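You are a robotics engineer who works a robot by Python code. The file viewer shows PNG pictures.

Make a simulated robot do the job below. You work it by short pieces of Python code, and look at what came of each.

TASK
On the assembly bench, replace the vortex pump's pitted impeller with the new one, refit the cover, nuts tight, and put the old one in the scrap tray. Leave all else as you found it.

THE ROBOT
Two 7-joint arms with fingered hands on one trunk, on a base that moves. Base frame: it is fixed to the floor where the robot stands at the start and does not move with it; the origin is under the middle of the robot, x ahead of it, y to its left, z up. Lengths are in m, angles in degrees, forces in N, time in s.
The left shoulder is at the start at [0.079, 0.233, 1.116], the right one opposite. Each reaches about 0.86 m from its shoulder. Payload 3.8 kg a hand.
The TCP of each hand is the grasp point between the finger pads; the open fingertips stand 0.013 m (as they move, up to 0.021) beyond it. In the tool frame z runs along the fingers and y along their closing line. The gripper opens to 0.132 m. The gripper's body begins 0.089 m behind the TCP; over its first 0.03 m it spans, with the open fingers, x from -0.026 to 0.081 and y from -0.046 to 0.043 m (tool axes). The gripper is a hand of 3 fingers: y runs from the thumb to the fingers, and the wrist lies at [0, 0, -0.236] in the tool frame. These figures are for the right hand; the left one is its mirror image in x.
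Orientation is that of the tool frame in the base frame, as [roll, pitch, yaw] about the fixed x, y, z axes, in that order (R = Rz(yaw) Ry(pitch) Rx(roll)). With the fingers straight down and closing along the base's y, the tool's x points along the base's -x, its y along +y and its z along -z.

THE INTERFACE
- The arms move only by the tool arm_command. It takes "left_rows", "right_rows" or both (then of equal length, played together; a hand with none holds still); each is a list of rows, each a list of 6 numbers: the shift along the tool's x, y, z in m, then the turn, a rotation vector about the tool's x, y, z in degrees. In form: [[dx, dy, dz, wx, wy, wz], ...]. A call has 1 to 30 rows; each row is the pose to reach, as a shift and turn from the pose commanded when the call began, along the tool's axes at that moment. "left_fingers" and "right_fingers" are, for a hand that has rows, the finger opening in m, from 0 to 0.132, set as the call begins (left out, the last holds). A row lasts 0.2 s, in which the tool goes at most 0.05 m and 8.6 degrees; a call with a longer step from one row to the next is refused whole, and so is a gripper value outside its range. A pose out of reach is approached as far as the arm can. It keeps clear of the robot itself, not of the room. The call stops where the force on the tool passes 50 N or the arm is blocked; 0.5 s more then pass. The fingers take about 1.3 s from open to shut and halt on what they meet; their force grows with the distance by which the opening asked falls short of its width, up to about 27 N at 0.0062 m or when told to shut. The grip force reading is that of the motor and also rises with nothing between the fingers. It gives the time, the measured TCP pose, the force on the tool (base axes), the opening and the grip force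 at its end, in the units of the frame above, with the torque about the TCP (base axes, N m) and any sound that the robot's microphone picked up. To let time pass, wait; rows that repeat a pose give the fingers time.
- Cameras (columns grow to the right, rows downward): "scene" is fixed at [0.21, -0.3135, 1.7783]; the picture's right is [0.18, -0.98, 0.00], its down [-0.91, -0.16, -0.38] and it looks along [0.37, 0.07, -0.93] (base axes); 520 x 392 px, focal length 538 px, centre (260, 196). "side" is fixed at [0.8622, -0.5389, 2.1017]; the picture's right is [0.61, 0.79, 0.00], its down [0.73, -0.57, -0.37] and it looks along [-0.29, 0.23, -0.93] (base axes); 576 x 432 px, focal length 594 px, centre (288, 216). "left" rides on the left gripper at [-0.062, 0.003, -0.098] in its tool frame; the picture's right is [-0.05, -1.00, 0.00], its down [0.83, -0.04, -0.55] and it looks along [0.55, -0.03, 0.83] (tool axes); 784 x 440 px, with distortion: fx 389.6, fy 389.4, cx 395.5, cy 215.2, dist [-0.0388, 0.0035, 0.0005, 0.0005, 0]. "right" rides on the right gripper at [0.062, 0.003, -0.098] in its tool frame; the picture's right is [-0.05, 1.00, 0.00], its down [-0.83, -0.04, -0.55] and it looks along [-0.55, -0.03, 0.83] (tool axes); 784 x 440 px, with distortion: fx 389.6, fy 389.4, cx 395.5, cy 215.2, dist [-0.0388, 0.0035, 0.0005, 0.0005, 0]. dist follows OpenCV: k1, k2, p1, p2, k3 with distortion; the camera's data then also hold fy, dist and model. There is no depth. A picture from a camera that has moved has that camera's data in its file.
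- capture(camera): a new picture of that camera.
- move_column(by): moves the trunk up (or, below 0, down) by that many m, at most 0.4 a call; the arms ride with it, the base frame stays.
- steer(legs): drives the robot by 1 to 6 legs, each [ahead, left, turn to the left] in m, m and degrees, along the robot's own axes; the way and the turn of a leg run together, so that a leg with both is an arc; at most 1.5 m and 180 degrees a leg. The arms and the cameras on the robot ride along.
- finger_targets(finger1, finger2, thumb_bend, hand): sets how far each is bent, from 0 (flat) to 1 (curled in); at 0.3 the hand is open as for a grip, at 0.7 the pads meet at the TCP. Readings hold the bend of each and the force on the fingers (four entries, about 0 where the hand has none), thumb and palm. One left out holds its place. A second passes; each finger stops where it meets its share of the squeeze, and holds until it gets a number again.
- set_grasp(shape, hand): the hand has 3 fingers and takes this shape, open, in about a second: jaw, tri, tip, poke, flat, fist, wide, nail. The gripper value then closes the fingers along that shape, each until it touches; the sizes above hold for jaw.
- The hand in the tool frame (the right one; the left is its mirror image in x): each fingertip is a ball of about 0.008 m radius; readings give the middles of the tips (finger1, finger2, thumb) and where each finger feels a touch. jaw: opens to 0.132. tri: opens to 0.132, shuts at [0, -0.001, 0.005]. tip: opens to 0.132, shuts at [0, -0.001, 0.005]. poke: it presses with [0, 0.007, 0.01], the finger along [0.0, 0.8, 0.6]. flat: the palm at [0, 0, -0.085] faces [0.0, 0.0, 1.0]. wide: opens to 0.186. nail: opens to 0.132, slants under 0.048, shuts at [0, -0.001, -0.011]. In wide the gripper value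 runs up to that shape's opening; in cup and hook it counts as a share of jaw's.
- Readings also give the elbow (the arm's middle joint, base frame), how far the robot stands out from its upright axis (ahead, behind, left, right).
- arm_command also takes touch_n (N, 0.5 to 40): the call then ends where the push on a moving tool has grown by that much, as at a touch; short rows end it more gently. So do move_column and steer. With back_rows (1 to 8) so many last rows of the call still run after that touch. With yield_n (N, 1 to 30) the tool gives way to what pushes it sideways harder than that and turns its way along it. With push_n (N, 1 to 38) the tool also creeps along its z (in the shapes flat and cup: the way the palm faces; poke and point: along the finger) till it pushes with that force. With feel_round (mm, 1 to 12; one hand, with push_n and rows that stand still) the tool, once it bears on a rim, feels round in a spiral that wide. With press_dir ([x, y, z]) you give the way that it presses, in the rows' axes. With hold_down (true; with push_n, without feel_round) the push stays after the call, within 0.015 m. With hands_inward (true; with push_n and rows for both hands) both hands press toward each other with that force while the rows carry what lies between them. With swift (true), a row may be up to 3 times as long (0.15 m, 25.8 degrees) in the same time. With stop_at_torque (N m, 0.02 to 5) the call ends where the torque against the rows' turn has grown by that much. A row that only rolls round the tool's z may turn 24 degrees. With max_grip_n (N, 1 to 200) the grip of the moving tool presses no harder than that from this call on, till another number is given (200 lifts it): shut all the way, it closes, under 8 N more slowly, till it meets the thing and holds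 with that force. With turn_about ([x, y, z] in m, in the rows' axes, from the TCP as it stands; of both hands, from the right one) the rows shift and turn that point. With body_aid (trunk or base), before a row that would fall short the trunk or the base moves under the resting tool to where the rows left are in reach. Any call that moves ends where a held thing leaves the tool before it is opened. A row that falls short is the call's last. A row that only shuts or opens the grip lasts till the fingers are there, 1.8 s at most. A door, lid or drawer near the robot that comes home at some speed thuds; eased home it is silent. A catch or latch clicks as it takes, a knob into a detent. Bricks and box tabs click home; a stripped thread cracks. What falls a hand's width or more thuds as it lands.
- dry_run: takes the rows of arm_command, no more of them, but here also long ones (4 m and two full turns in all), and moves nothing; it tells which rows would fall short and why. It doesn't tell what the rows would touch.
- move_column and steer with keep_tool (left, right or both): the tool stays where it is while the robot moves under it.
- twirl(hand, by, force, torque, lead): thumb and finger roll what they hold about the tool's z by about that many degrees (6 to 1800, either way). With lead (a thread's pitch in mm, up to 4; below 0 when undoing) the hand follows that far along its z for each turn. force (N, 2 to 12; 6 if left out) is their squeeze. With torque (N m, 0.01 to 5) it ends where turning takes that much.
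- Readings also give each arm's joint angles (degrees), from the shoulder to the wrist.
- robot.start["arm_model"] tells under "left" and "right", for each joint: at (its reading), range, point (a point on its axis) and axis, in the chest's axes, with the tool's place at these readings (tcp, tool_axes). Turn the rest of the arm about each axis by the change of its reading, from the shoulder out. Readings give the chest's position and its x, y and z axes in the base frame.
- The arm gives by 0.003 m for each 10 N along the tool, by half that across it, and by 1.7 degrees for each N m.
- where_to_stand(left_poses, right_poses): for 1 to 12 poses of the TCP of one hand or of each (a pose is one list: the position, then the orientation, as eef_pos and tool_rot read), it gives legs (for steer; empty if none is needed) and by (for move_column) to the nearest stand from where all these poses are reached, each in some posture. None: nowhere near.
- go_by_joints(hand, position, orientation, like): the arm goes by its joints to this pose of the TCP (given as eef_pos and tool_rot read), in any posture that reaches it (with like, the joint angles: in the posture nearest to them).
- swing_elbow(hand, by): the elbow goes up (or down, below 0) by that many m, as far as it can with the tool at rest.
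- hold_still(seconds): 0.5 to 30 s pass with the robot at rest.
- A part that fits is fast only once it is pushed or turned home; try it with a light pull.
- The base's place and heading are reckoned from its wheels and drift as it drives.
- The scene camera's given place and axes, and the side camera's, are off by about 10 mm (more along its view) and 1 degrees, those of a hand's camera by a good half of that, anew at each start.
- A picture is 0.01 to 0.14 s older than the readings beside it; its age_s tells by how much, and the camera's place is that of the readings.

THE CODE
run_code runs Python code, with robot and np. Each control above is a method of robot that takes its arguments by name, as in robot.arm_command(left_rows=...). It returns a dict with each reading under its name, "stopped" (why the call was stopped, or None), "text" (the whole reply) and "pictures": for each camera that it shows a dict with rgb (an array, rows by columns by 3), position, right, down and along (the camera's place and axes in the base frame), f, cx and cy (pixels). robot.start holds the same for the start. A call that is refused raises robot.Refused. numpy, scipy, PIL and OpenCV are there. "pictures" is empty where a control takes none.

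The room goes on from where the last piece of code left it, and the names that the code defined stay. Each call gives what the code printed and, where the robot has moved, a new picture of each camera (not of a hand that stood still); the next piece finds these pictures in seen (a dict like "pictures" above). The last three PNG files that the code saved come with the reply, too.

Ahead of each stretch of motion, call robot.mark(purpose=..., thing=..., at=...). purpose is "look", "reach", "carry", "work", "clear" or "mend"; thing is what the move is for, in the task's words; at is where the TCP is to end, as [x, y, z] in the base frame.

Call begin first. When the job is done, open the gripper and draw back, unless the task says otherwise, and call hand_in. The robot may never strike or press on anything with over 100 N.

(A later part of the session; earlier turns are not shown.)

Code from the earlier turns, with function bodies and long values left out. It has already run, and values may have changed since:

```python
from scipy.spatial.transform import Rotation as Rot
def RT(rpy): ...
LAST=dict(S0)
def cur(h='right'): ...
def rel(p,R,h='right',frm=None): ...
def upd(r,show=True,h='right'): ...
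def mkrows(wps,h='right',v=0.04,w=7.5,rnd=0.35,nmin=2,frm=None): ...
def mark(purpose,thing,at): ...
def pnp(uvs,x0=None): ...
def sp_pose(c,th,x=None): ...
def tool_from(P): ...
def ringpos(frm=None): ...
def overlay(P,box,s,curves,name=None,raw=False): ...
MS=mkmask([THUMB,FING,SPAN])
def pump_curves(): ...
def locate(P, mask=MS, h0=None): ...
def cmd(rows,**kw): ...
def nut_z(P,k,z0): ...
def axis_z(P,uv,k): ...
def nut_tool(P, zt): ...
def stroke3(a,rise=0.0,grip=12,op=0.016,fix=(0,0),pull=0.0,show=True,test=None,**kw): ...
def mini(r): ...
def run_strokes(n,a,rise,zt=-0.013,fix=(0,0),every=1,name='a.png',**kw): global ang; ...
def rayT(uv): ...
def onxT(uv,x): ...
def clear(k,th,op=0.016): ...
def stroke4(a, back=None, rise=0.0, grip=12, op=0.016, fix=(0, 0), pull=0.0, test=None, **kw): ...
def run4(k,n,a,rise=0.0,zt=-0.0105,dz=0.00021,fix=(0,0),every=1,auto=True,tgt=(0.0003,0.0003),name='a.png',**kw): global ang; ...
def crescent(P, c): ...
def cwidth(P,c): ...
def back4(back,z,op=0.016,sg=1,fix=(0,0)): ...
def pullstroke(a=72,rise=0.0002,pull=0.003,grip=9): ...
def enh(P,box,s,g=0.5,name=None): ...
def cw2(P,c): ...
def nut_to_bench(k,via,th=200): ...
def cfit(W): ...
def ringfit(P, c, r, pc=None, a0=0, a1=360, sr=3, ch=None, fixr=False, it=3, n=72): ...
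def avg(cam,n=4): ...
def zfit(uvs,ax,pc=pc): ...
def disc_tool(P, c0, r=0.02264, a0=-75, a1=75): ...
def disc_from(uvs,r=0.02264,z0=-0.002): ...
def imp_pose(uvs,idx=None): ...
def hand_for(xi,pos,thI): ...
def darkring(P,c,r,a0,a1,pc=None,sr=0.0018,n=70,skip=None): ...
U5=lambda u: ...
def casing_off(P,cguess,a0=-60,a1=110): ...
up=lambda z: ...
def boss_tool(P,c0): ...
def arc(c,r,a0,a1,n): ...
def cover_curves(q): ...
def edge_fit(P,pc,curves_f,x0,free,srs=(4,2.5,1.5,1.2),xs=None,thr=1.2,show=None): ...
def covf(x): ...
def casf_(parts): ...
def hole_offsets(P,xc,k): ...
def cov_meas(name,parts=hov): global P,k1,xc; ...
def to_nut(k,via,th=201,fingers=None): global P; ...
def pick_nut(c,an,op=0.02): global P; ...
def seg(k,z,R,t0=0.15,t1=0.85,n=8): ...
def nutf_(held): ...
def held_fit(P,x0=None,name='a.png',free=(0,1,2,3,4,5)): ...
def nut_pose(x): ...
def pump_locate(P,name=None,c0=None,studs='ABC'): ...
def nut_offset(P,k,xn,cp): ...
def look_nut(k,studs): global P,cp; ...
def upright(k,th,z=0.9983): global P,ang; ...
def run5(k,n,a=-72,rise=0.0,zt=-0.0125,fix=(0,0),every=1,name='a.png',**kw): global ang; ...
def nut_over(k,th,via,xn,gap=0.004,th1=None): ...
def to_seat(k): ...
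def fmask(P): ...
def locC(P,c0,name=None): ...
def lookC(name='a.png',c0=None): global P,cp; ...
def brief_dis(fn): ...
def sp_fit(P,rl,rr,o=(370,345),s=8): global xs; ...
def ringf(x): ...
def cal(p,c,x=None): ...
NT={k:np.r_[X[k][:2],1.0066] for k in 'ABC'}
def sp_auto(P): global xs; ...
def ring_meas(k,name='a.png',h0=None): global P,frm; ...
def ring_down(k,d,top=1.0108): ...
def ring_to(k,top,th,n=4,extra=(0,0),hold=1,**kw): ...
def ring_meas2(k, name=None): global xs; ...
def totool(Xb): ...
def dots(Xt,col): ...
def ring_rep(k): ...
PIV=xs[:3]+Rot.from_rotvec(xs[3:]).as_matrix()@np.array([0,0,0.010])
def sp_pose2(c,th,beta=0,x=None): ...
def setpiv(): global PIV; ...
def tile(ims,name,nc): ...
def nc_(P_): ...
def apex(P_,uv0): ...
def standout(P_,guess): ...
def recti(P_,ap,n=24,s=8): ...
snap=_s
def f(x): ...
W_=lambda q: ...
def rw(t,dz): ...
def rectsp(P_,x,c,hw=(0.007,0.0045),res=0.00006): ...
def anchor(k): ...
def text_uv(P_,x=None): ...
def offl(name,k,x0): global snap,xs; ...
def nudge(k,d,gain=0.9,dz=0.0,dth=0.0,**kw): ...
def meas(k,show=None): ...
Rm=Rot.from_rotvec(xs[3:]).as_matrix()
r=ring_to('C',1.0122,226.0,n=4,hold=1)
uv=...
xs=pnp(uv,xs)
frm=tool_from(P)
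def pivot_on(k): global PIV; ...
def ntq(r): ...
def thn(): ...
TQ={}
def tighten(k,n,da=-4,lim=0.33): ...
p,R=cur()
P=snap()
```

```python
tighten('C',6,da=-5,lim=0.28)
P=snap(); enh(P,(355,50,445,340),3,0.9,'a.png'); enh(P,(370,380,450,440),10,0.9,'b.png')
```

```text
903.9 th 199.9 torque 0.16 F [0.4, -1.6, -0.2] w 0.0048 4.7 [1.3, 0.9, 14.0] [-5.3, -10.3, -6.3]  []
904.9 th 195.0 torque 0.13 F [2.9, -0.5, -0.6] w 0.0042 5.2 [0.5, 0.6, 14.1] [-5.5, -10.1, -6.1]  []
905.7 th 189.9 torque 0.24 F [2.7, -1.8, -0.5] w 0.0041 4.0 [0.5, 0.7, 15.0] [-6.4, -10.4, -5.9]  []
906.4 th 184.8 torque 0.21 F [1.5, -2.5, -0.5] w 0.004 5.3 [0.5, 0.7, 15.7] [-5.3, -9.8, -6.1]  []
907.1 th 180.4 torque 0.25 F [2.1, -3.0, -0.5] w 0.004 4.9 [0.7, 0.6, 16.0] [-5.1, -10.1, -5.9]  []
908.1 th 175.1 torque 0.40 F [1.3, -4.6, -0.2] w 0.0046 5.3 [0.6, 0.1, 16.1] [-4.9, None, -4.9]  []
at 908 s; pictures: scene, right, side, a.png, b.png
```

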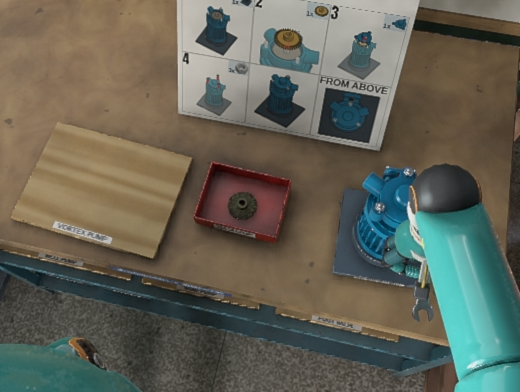

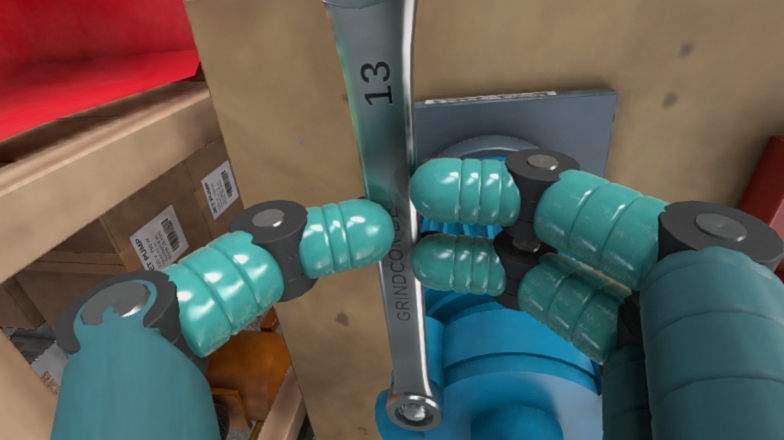

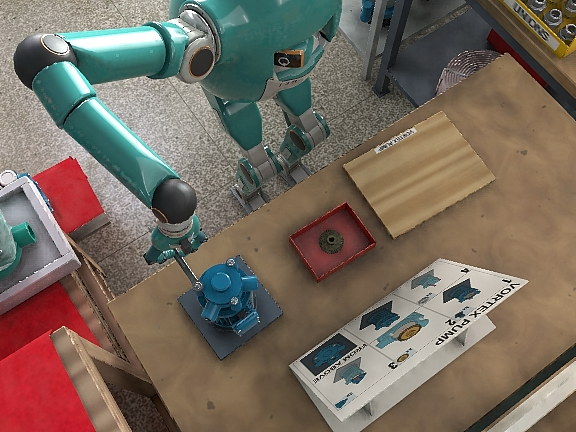

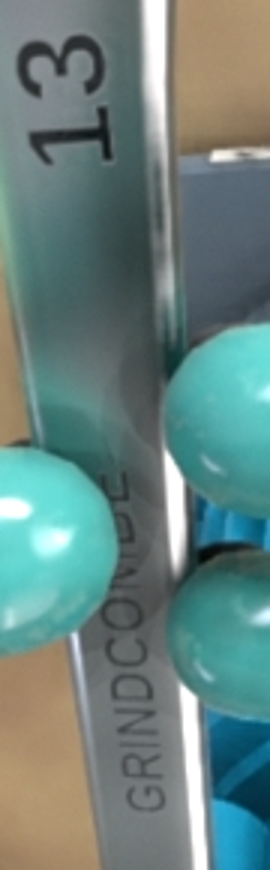

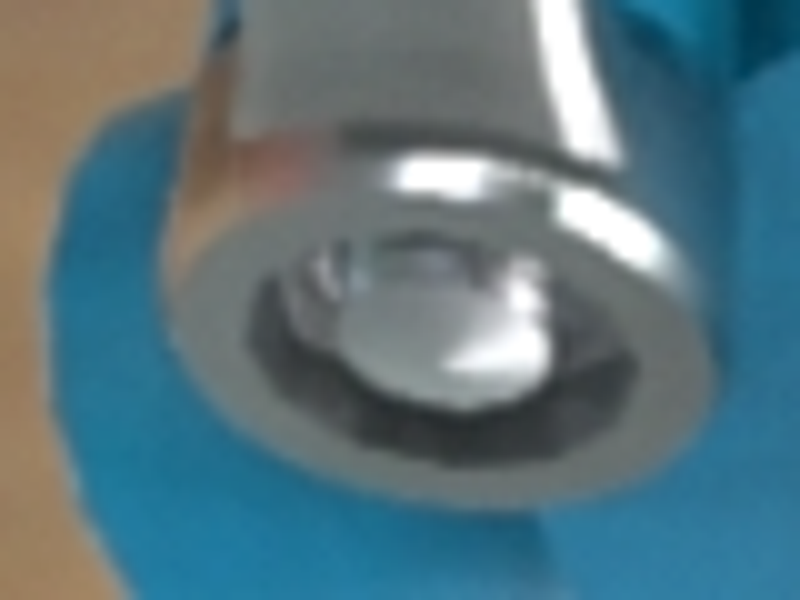

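```python
def heading():
    global P,frm
    P=snap(); t_=text_uv2(P); return t_
tighten('C',3,da=-4,lim=0.55)
P=snap(); enh(P,(350,50,440,340),3,0.9,'a.png'); enh(P,(375,380,455,440),10,0.8,'b.png')
```

```text
908.8 th 170.8 torque 0.43 F [1.1, -5.0, 0.3] w 0.0045 4.9 [0.0, 0.1, 17.6] [None, None, -4.5]  []
909.5 th 166.8 torque 0.48 F [0.0, -5.4, 1.2] w 0.0046 4.7 [0.1, 0.0, 17.5] [None, None, -5.0]  []
910.2 th 163.2 torque 0.52 F [0.7, -5.9, 0.9] w 0.0047 4.9 [0.0, 0.1, 20.7] [None, None, -4.1]  []
at 910 s; pictures: scene, right, side, a.png, b.png
```

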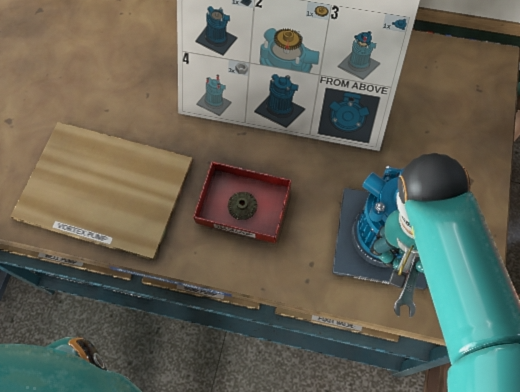

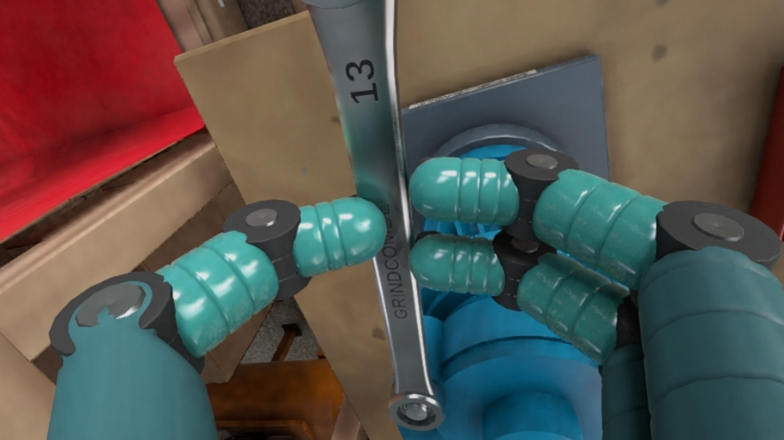

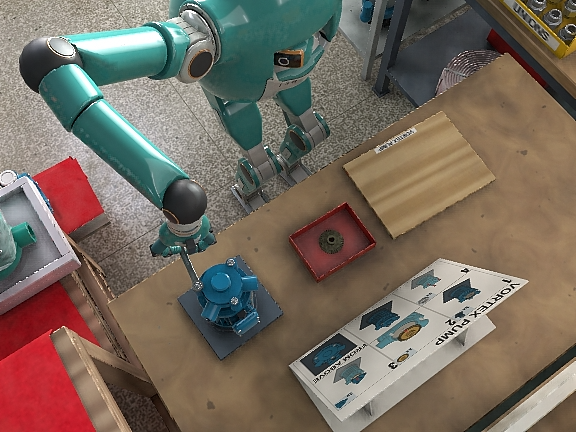

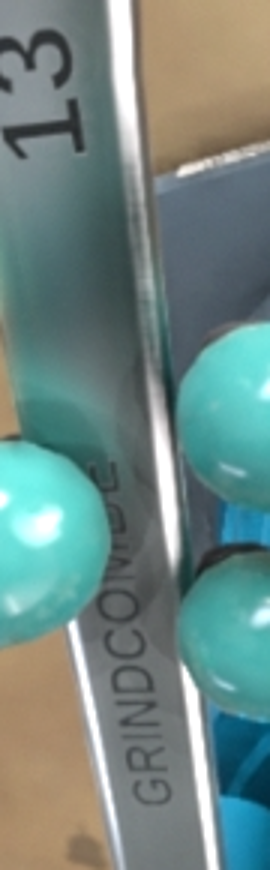

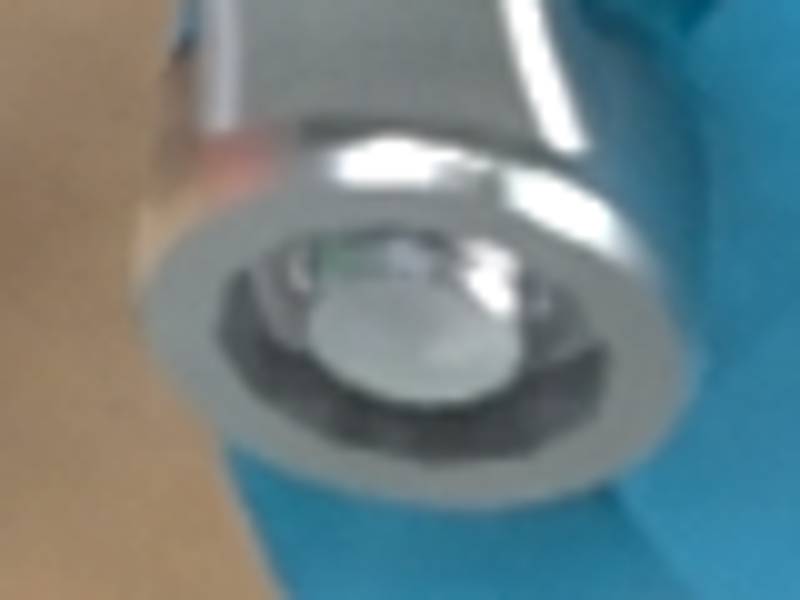

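```python
print([l for l in LAST['text'].split('\n') if not l.startswith(('left_','right_'))])
mark('clear','spanner off the tightened nut',cur()[0]+[0,0,0.012])
def turn(k,da,dz=0.0,n=3):
    p,R=cur(); Rn=RT([0,0,da])@R; q=list(map(float,rel(p+R@PIV-Rn@PIV+[0,0,dz],Rn)))
    r=upd(robot.arm_command(right_rows=[q]*n),False); t=ntq(r)
    print('%.1f th %.1f torque %.2f F'%(r['time'],thn(),t),r['right_wrist_force'],'w',r['right_grip_width'],r['right_grasp_force'],[r['right_finger forces'][j] for j in(0,1,4)],[None if a is None else round(a[2]*1000,1) for a in r.get('right_touch',[])],[l for l in r['text'].split('\n') if not l.startswith(('left_','right','time','trunk','robot','stands','chest'))]); return t
turn('C',3.5); turn('C',3.0)
P=snap(); enh(P,(350,50,440,340),4,0.9,'a.png'); enh(P,(370,380,450,440),12,0.8,'b.png')
```

```text
['time: 910.2', "right joints allow a turn about the tool's z of: [60.0, -300.0]", 'trunk travel left (down, up): [-0.412, 0.069]', 'robot x, y, heading: [0.0853, 0.0021, -0.0]', 'stands out: [0.435, 0.28, 0.615, 0.561]', 'chest position: [0.1131, -0.0012, 1.1144]', 'chest axes: [[0.927, 0.0022, -0.375], [-0.0021, 1.0, 0.0007], [0.375, 0.0002, 0.927]]']
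911.0 th 166.6 torque 0.16 F [0.2, -2.0, 1.3] w 0.0043 4.7 [0.5, 1.2, 17.3] [-8.3, -8.3, -5.1] []
911.6 th 169.4 torque 0.03 F [1.5, -0.8, -0.1] w 0.0044 4.5 [1.1, 1.5, 17.0] [-7.8, -9.3, -5.0] []
at 912 s; pictures: scene, right, side, a.png, b.png
```

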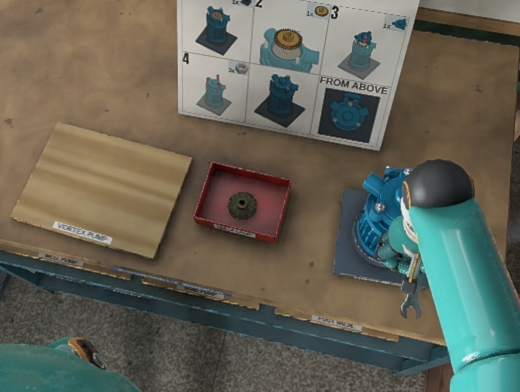

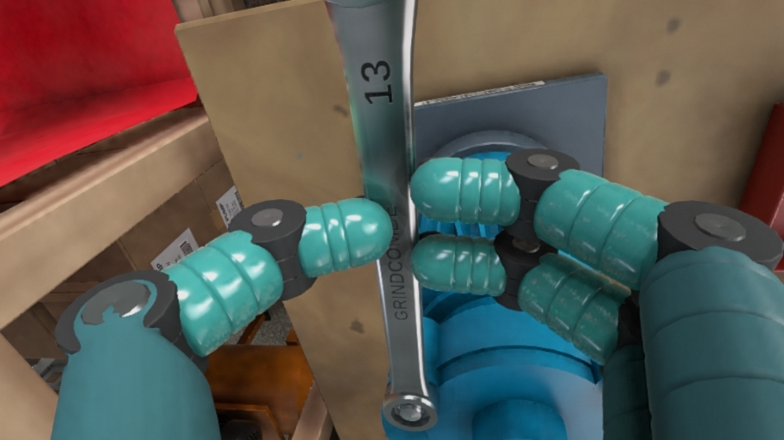

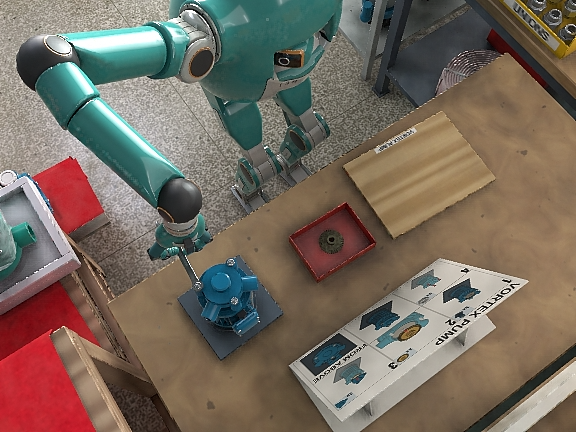

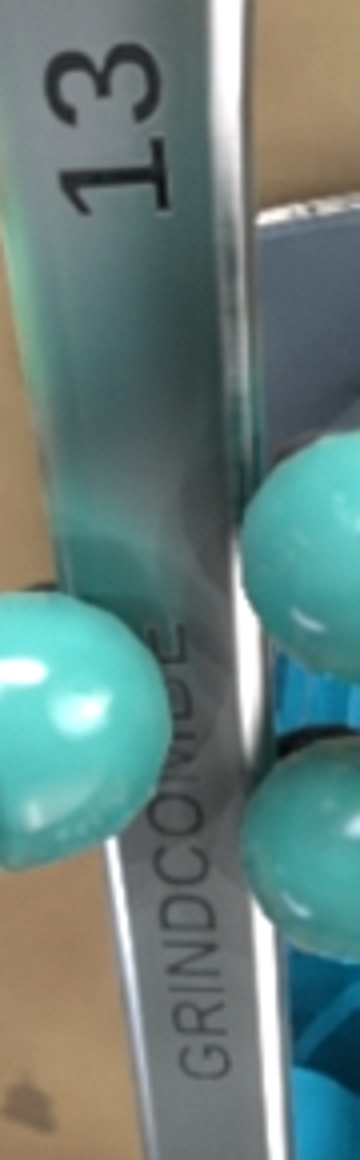

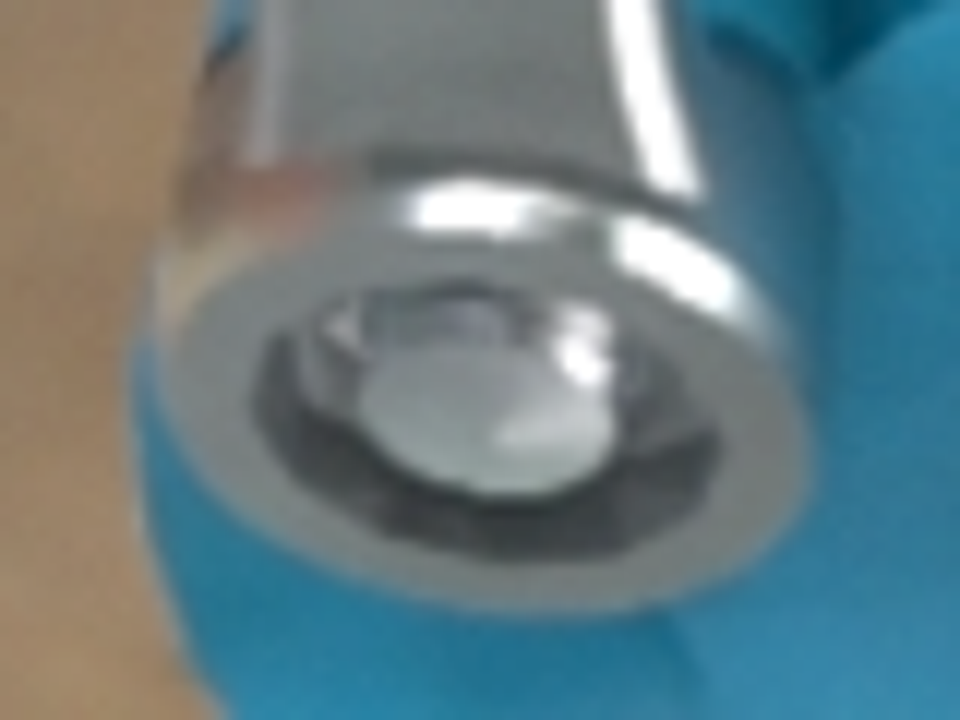

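```python
uv=dict(rl=np.array((370+252/12,380+400/12)),rr=np.array((370+722/12,380+450/12)),tG=np.array((350+207/4,50+1079/4)),tE=np.array((350+158/4,50+626/4)),t13=np.array((350+105/4,50+131/4)))
xs=pnp(uv,xs); locate(P,MS); frm=tool_from(P); print(ringpos(frm)); ring_rep('C'); pivot_on('C')
p,R=cur(); Rm=Rot.from_rotvec(xs[3:]).as_matrix(); axp=xs[:3]+Rm@[0,0,0.005]; axd=Rm[:,0]
def rollrow(a,yaw=0):
    Q_=Rot.from_rotvec(axd*np.radians(a)).as_matrix(); pn=p+R@(axp-Q_@axp); Rn=R@Q_
    c_=p+R@PIV; Y_=RT([0,0,yaw]); return list(map(float,rel(c_+Y_@(pn-c_),Y_@Rn)))
r=cmd([rollrow(-3,0.4),rollrow(-7,0.8),rollrow(-11,1.2),rollrow(-12.5,1.5),rollrow(-12.5,1.5)],max_grip_n=8); print(r.get('right_touch'),r['right_ft_torque'],r['right_tool_rot'])
P=snap(); enh(P,(350,50,440,340),4,0.9,'a.png'); enh(P,(370,380,450,440),12,0.8,'b.png')
```

```text
pnp [-82.3952  -2.0125 -16.5835] [-8.9768 -2.6151 -2.1668] [ 0.7 -0.1 -0.3 -0.2 -0.3  1.5 -1.6 -1.   1.1  0.2]
h [-0.8  0.6  0.1] {'rim': (27, 0.19), 'groove': (28, 0.24), 'lugB': (1, 0.19)}
(array([ 0.5306, -0.4974,  1.0098]), 171.7, array([-0.005 ,  0.0098, -0.9999]))
  bottom(10mm) off along/side/z [-0.44 -0.44 -6.82] xs [-82.4  -2.  -16.6] [-9.  -2.6 -2.2]
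912.8 None [0.4488, -0.4824, 0.9975] 171.6 F [-0.6, 0.0, 0.2] Tz -0.03 w 0.0037 4.8 [[9.1, -10.7], [7.2, -11.4], [-13.4, -11.7]] [2.3, 2.5, 18.6]
[[0.0109, 0.0034, -0.0054], [-0.0102, 0.0032, -0.0053], [0.0022, -0.0091, -0.0051]] [-0.04, -0.06, -0.03] [176.2, -3.4, 171.6]
at 913 s; pictures: scene, right, side, a.png, b.png
```

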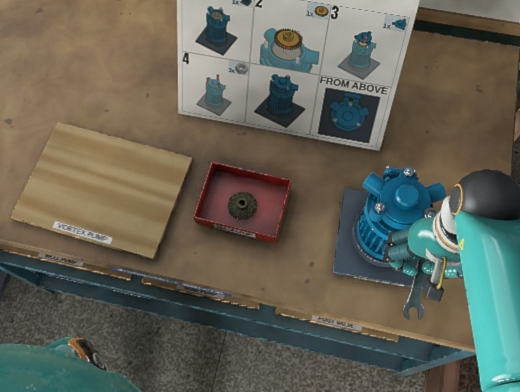

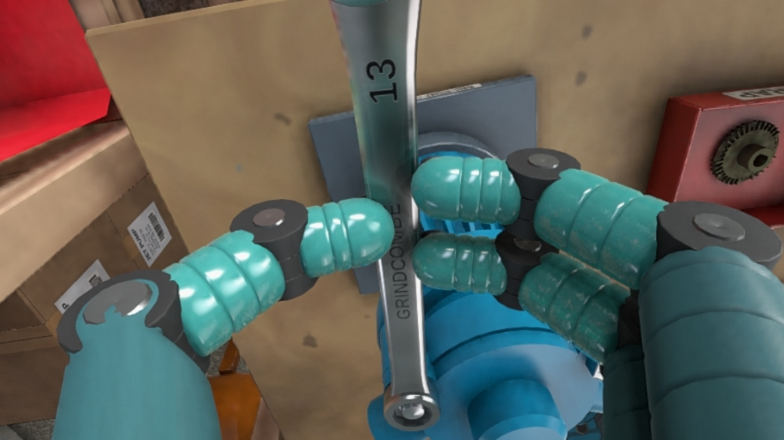

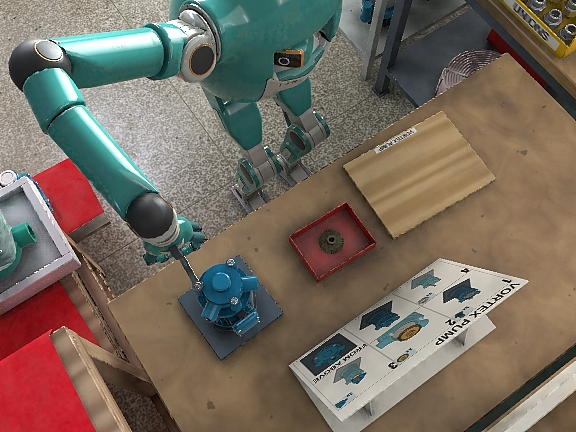

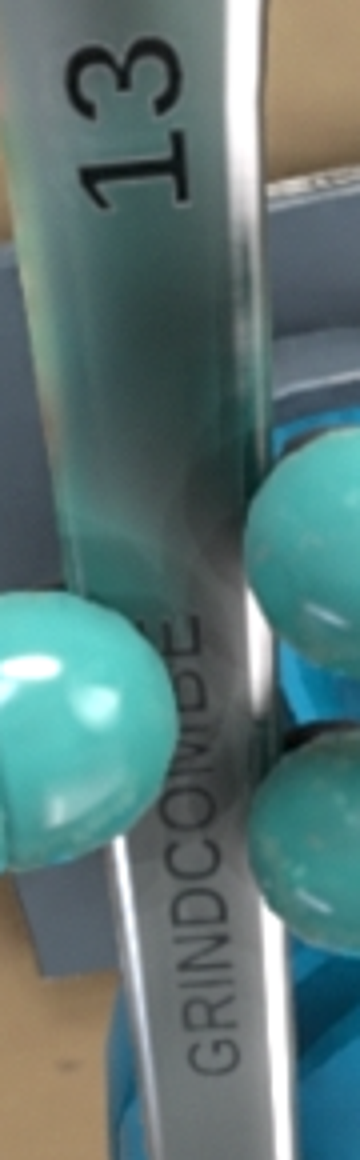

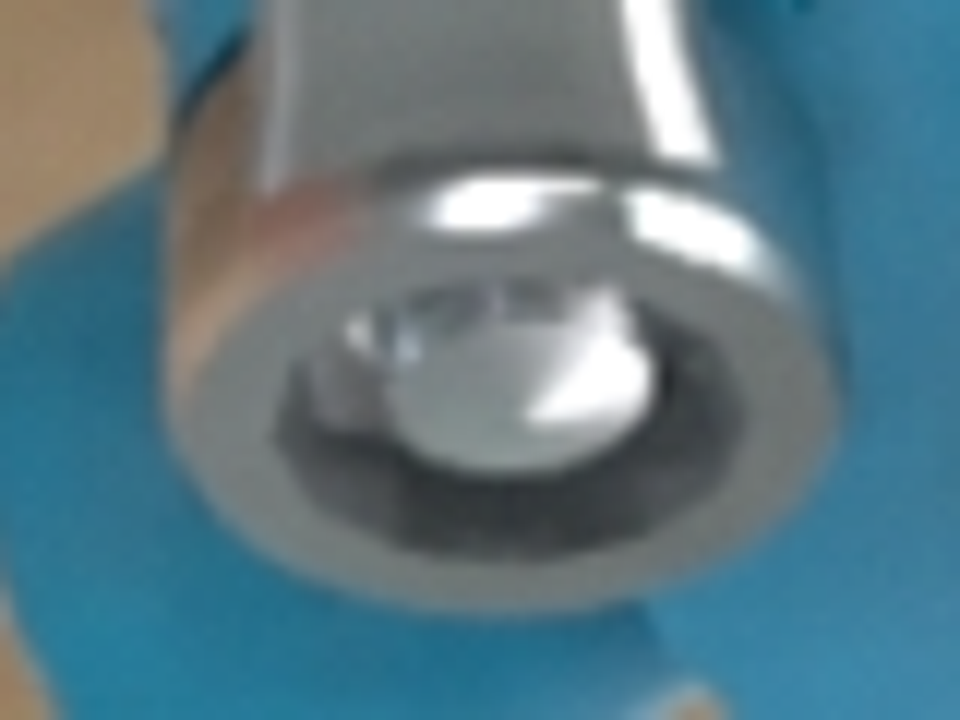

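```python
uv=dict(rl=np.array((370+275/12,380+430/12)),rr=np.array((370+745/12,380+412/12)),tG=np.array((350+215/4,50+1076/4)),tE=np.array((350+170/4,50+620/4)),t13=np.array((350+126/4,50+125/4)))
xs=pnp(uv,xs); locate(P,MS); frm=tool_from(P); print(ringpos(frm)); ring_rep('C')
c,th,ax=ringpos(frm)
def rowto(top,th,k='C'): return list(map(float,rel(*sp_pose(np.r_[NT[k][:2],top],th),frm=frm)))
r=cmd([list(np.array(rowto(c[2]+0.001,th))*0.6),rowto(c[2]+0.0015,th),rowto(c[2]+0.004,th),rowto(c[2]+0.007,th),rowto(c[2]+0.0095,th)],touch_n=2); print(r.get('right_touch'),r['right_ft_torque'])
P=snap(); enh(P,(350,50,440,340),4,0.9,'a.png'); enh(P,(370,380,450,440),12,0.8,'b.png')
```

```text
pnp [-82.2792  -1.2547 -16.5554] [-0.0313 -3.0707 -1.6284] [ 0.1 -0.1  0.1 -0.1 -0.2  1.1 -0.8 -0.8  0.6  0.2]
h [-0.5  0.5 -0.6] {'rim': (36, 0.21), 'groove': (20, 0.23), 'boss': (13, 0.2)}
(array([ 0.5309, -0.498 ,  1.01  ]), 173.0, array([ 0.0031,  0.0683, -0.9977]))
  bottom(10mm) off along/side/z [-0.05 -0.49 -6.56] xs [-82.3  -1.3 -16.6] [-0.  -3.1 -1.6]
913.8 stopped in row 3 (right hand): the force on the tool changed by as much as was asked; the commanded pose now lies on the row's line, as far along as the tool got [0.4486, -0.4824, 0.9975] 171.8 F [1.3, 0.2, -0.5] Tz 0.01 w 0.0033 5.0 [[9.1, -10.7], [7.2, -11.4], [-13.4, -11.7]] [1.9, 2.8, 16.2]
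[[0.0126, 0.003, -0.0048], [-0.01, 0.0024, -0.0052], [0.0028, -0.0094, -0.004]] [-0.04, -0.06, 0.01]
at 914 s; pictures: scene, side, a.png, b.png
```

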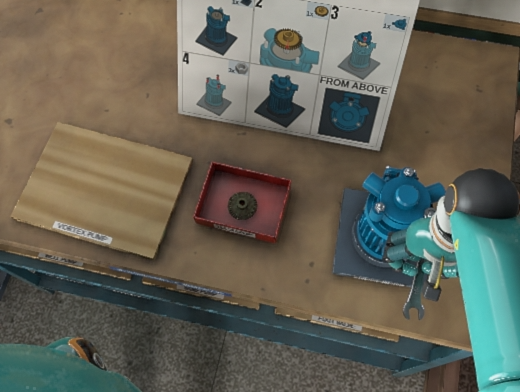

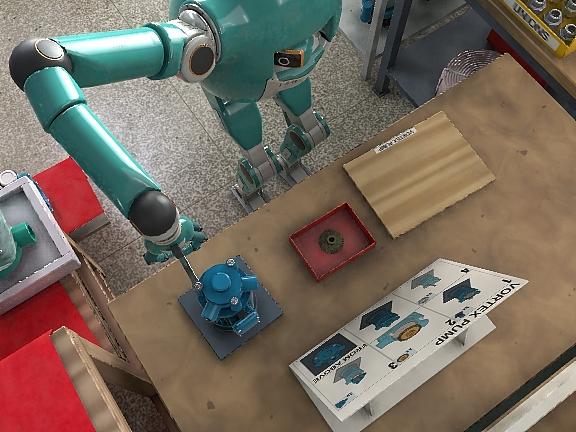

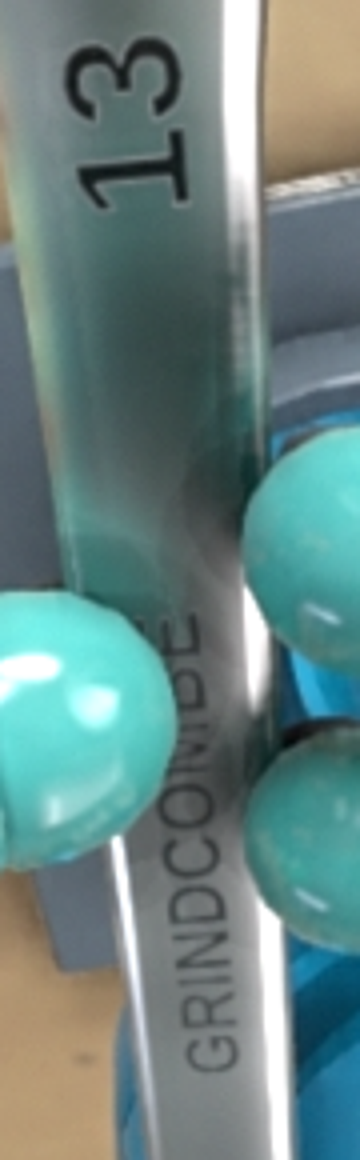

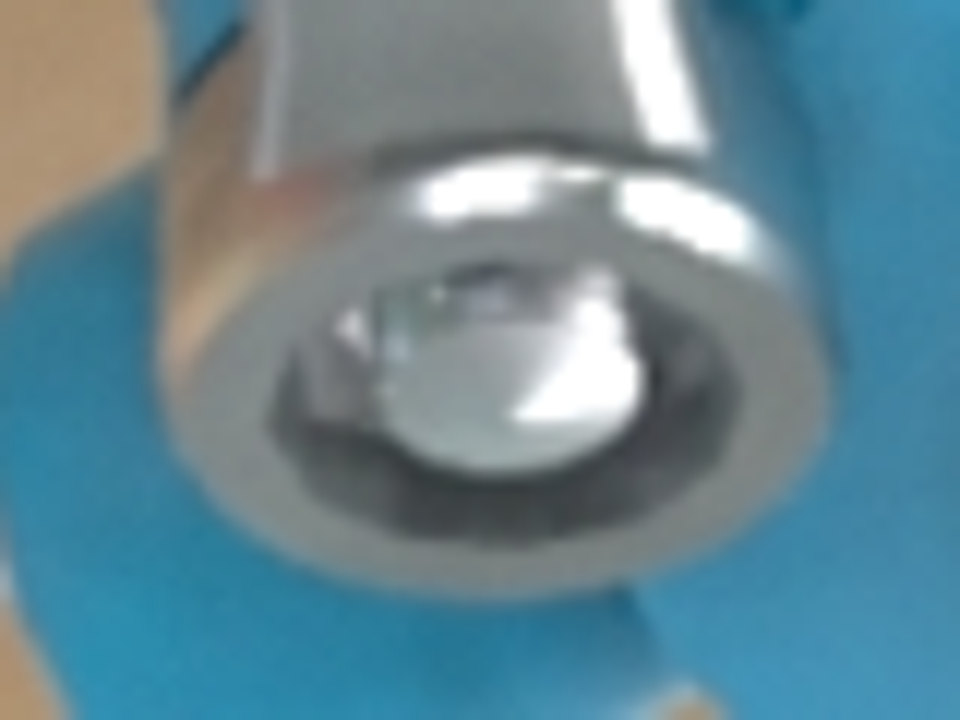

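```python
print(LAST['right_tool_rot'])
uv=dict(rl=np.array((370+268/12,380+415/12)),rr=np.array((370+740/12,380+395/12)),tG=np.array((350+213/4,50+1072/4)),tE=np.array((350+169/4,50+618/4)),t13=np.array((350+126/4,50+125/4)))
xs=pnp(uv,xs); locate(P,MS); frm=tool_from(P); print(ringpos(frm)); ring_rep('C')
c,th,ax=ringpos(frm)
def lv(t,dz):
    pH,RH=sp_pose(c+[0.0004,0,dz],th); q=np.array(rel(pH,RH,frm=frm)); q0=np.array(rel(frm[0]+[0.0004,0,dz],frm[1],frm=frm)); return list(map(float,q*t+q0*(1-t)))
r=cmd([lv(0.5,0.0005),lv(1,0.0015),lv(1,0.003),lv(1,0.004),lv(1,0.004)]); print(r.get('right_touch'),r['right_ft_torque'],r['right_tool_rot'])
P=snap(); enh(P,(350,50,440,340),4,0.9,'a.png'); enh(P,(370,380,450,440),12,0.8,'b.png')
```

```text
[177.6, -3.4, 171.8]
pnp [-82.3684  -1.4225 -15.9853] [ 0.2659 -2.9411 -1.5449] [ 0.6 -0.1 -0.4 -0.1  0.   1.2 -0.8 -0.8  0.5  0.1]
h [-0.9  1.  -0.5] {'rim': (42, 0.19), 'groove': (20, 0.16), 'boss': (11, 0.1)}
(array([ 0.5309, -0.4978,  1.0096]), 173.1, array([-0.0014,  0.0391, -0.9992]))
  bottom(10mm) off along/side/z [-0.05 -0.36 -7.02] xs [-82.4  -1.4 -16. ] [ 0.3 -2.9 -1.5]
915.1 None [0.448, -0.4825, 1.0024] 171.5 F [0.4, -0.4, -1.2] Tz 0.0 w 0.0032 5.0 [[9.1, -10.7], [7.2, -11.4], [-13.4, -11.7]] [2.8, 2.8, 9.3]
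[[0.0123, 0.0032, -0.0044], [-0.0089, 0.0022, -0.0045], [0.0019, -0.0092, -0.005]] [0.01, 0.01, 0.0] [180.0, -3.1, 171.5]
at 915 s; pictures: scene, right, side, a.png, b.png
```

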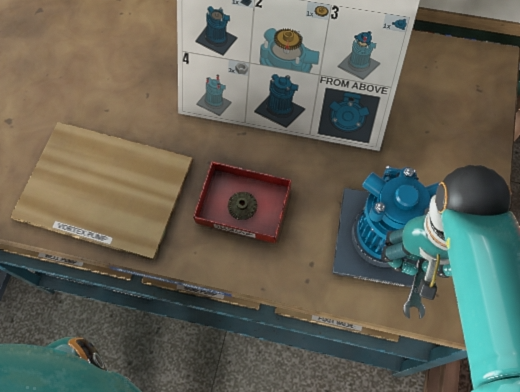

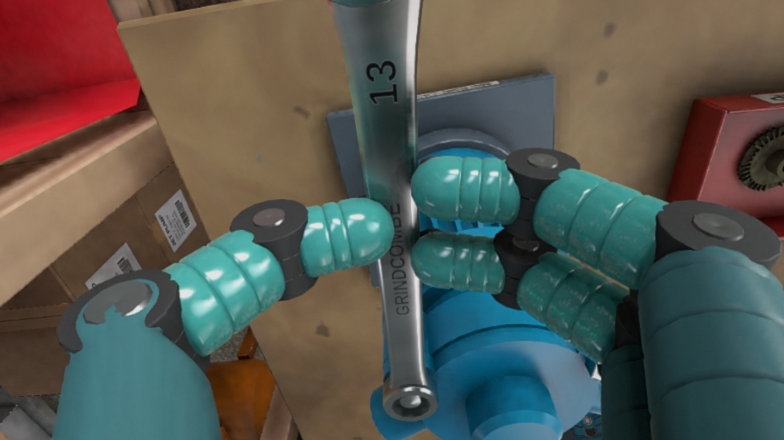

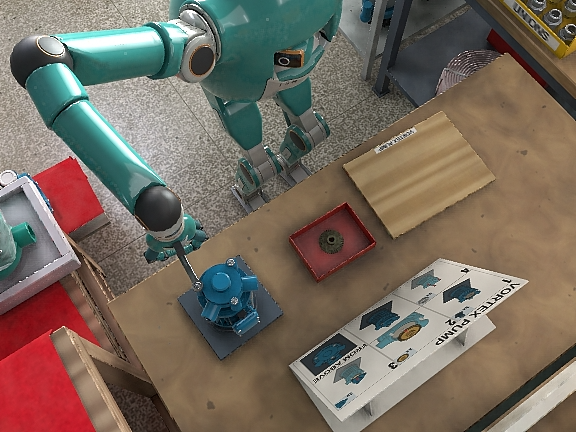

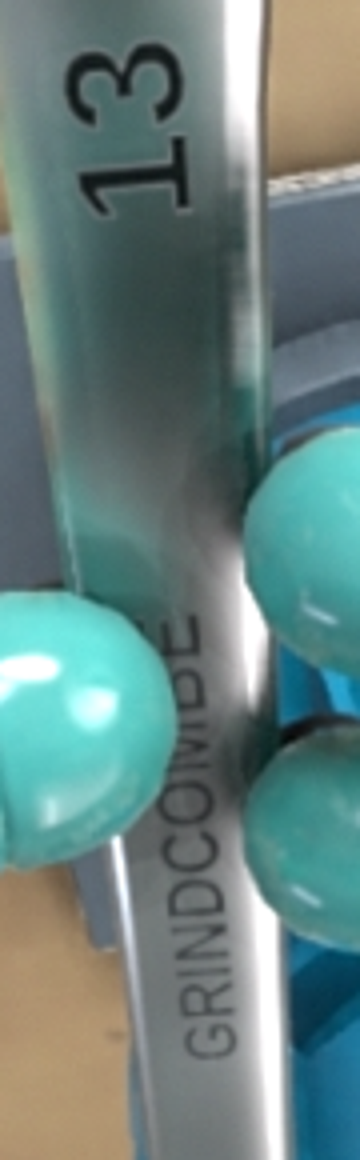

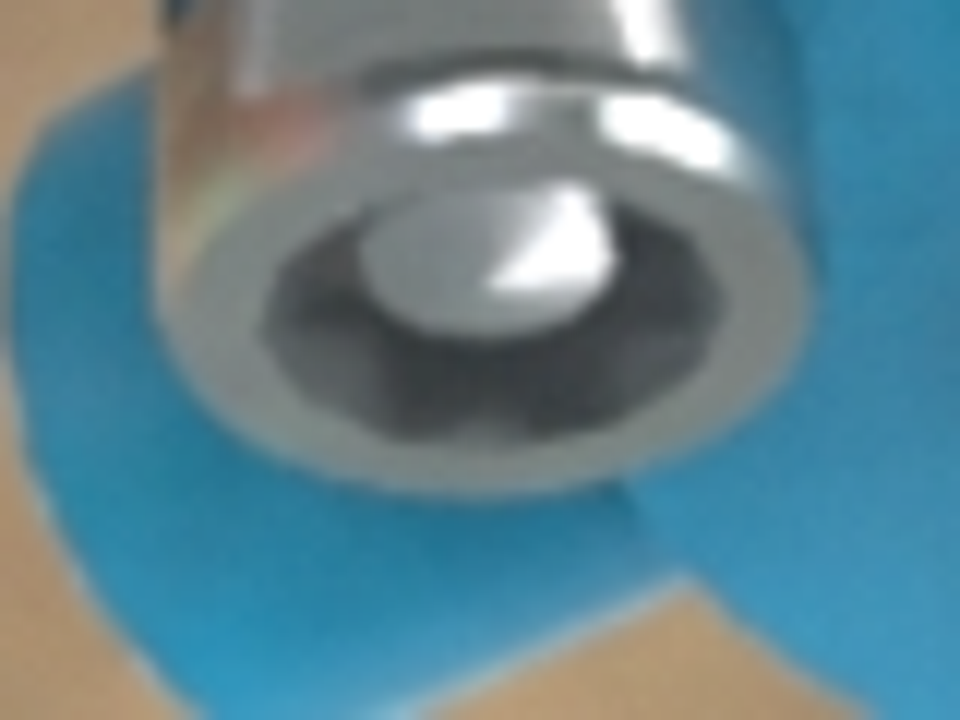

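```python
uv=dict(rl=np.array((370+260/12,380+322/12)),rr=np.array((370+724/12,380+300/12)),tG=np.array((350+210/4,50+1060/4)),tE=np.array((350+168/4,50+619/4)),t13=np.array((350+126/4,50+130/4)))
xs=pnp(uv,xs); locate(P,MS); frm=tool_from(P); print(ringpos(frm)); ring_rep('C')
c,th,ax=ringpos(frm)
def lv(t,dz):
    pH,RH=sp_pose(c+[0.0,0,dz],th); q=np.array(rel(pH,RH,frm=frm)); q0=np.array(rel(frm[0]+[0.0,0,dz],frm[1],frm=frm)); return list(map(float,q*t+q0*(1-t)))
r=cmd([lv(0.7,0.001),lv(1,0.003),lv(1,0.006),lv(1,0.0095),lv(1,0.012)]); print(r.get('right_touch'),r['right_ft_torque'],r['right_tool_rot'])
P=snap(); enh(P,(350,50,440,340),4,0.9,'a.png'); enh(P,(370,380,450,440),12,0.8,'b.png')
```

```text
pnp [-82.4449  -1.6828 -12.8401] [ 0.6309 -0.6556 -1.3989] [ 0.5 -0.1 -0.5 -0.   0.3  0.9 -0.7 -0.6  0.4  0.1]
h [-0.8  0.9  0.1] {'rim': (38, 0.2), 'groove': (19, 0.23), 'boss': (17, 0.07)}
(array([ 0.5308, -0.4974,  1.0111]), 172.9, array([-0.0426, -0.0042, -0.9991]))
  bottom(10mm) off along/side/z [-0.53 -0.25 -5.48] xs [-82.4  -1.7 -12.8] [ 0.6 -0.7 -1.4]
916.5 None [0.4497, -0.4823, 1.0106] 171.4 F [0.8, -0.1, -0.1] Tz -0.02 w 0.003 5.3 [[7.3, -11.0], [7.2, -11.4], [-12.2, -12.1]] [1.5, 2.8, 6.7]
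[[0.0108, 0.0025, -0.0034], [-0.0086, 0.0037, -0.0054], [-0.0004, -0.0083, -0.005]] [0.01, 0.0, -0.02] [179.2, -0.7, 171.4]
at 916 s; pictures: scene, right, side, a.png, b.png
```

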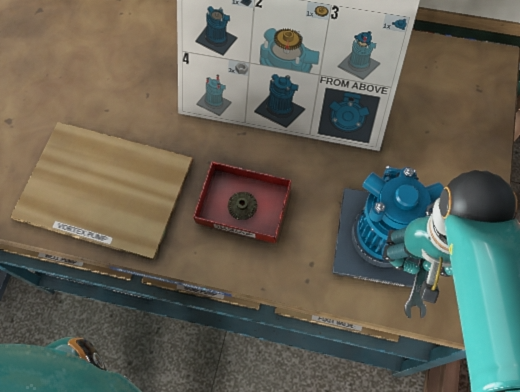

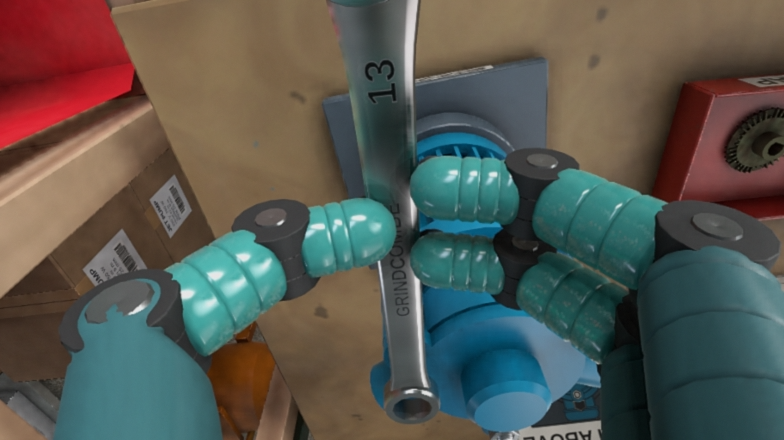

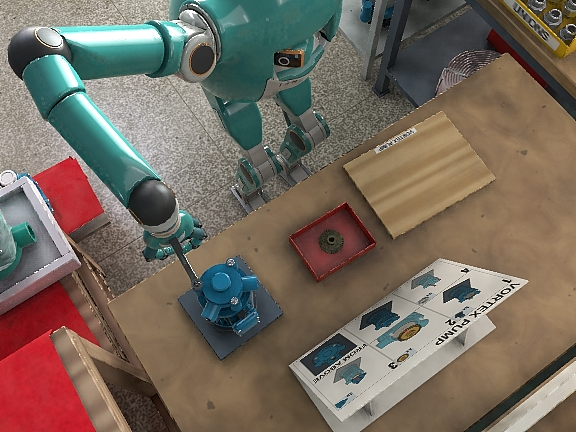

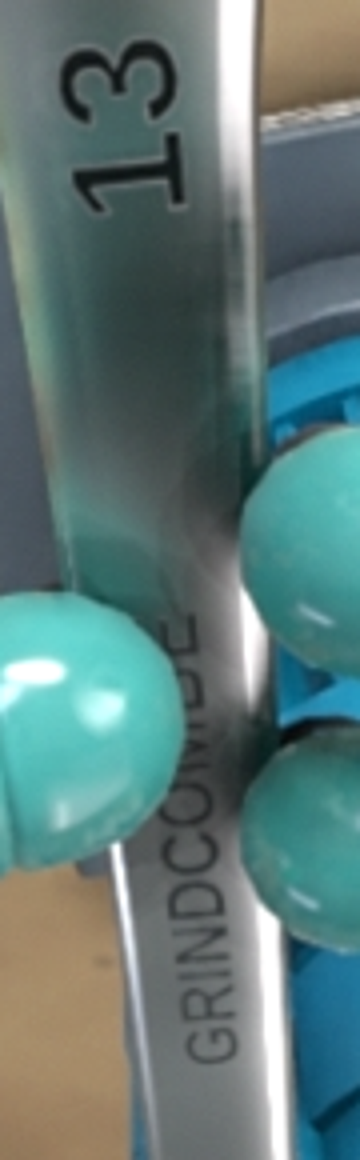

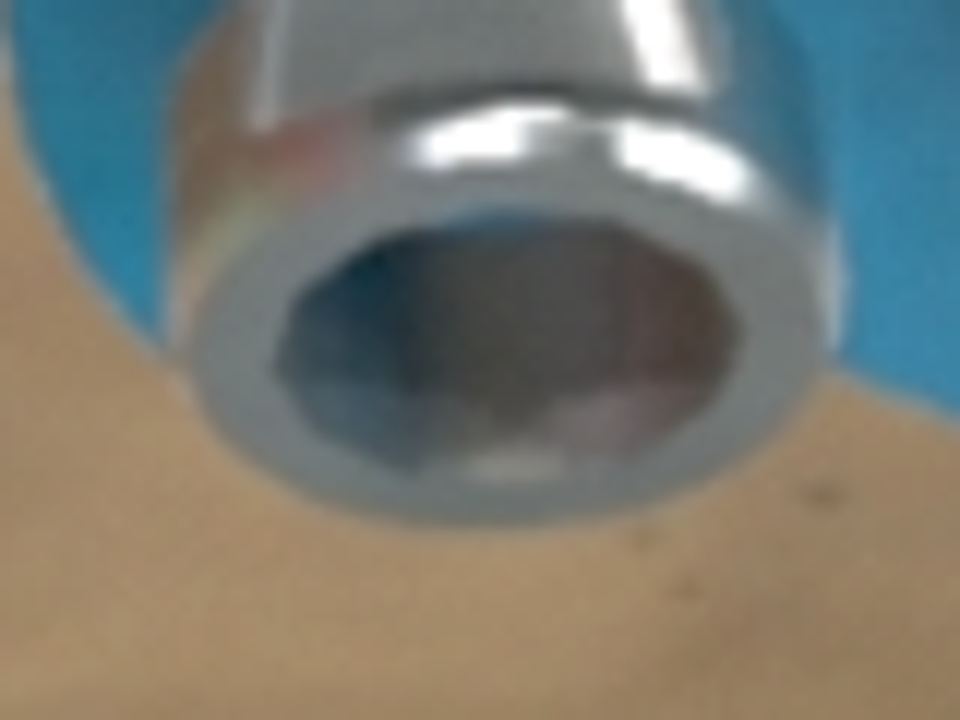

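```python
uv=dict(rl=np.array((370+275/12,380+362/12)),rr=np.array((370+742/12,380+335/12)),tG=np.array((350+212/4,50+1063/4)),tE=np.array((350+166/4,50+619/4)),t13=np.array((350+122/4,50+128/4)))
xs=pnp(uv,xs); locate(P,MS); frm=tool_from(P); print(ringpos(frm))
W5=[sp_pose((0.532,-0.499,1.032),180),sp_pose((0.545,-0.503,1.034),215),sp_pose((0.570,-0.498,1.034),255),sp_pose((0.590,-0.480,1.034),295),sp_pose((0.5978,-0.462,1.033),328),sp_pose(np.r_[NT['A'][:2],1.022],333)]
mark('carry','spanner to the next cover nut',W5[-1][0])
rows=mkrows(W5,v=0.022,w=6.2); print(len(rows)); print(robot.dry_run(right_rows=rows)['text'][:300])
```

```text
pnp [-82.4877  -1.2135 -14.0735] [ 1.0844 -1.7059 -1.7355] [ 0.5 -0.2 -0.6 -0.1  0.4  1.5 -0.4 -1.1  0.1  0.2]
h [-1.   0.4 -0.5] {'rim': (32, 0.11), 'groove': (7, 0.26), 'boss': (46, 0.04), 'lugA': (2, 0.36), 'lugC': (4, 0.19)}
(array([ 0.531 , -0.4971,  1.0241]), 173.2, array([ 0.0183, -0.0058, -0.9998]))
28
every row is in reach
right fingertips at the last pose, as now bent (base frame): [[0.676, -0.514, 1.022], [0.655, -0.502, 1.022], [0.675, -0.491, 1.023]]
at 916 s; pictures: scene, side
```

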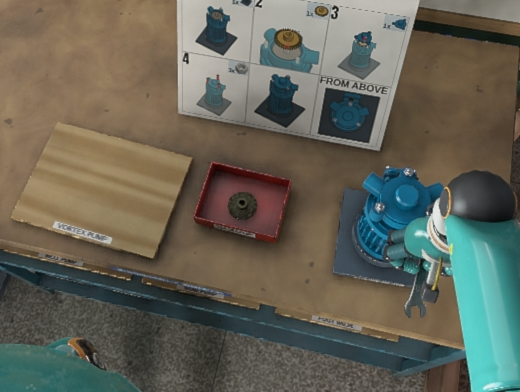

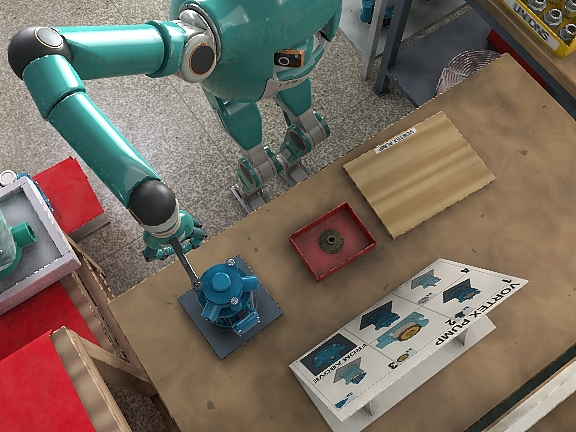

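```python
r=cmd(rows); print(r.get('right_touch'),r['right_tool_rot'])
P=snap(); enh(P,(350,50,440,340),4,0.9,'a.png'); enh(P,(370,380,450,440),12,0.8,'b.png')
d=meas('A'); overlay(P,(250,280,550,440),4,pump_curves(),'c.png')
```

```text
922.4 None [0.6705, -0.5011, 1.0112] -28.9 F [-0.5, 0.4, 0.6] Tz -0.01 w 0.0026 5.2 [[7.3, -11.0], [7.2, -11.4], [-12.2, -12.1]] [1.4, 2.5, 7.9]
[[0.012, 0.0035, -0.0043], [-0.0096, 0.0041, -0.005], [-0.0002, -0.0093, -0.0044]] [179.1, -2.0, -28.9]
['weak tE 0.45', 'weak tE 0.45'] h [ 1.1  0.9 -0.1] {'r ring top [ 0.5979 -0.4603  1.0236] heading 332.8 tilt [-0.2 -0.6] 
  bottom(10mm) off along/side/z [-0.05 -0.29  7.03] xs [-82.4  -1.3 -14.3] [ 1.6 -2.1 -1.7]
at 922 s; pictures: scene, right, side, a.png, b.png, c.png
```

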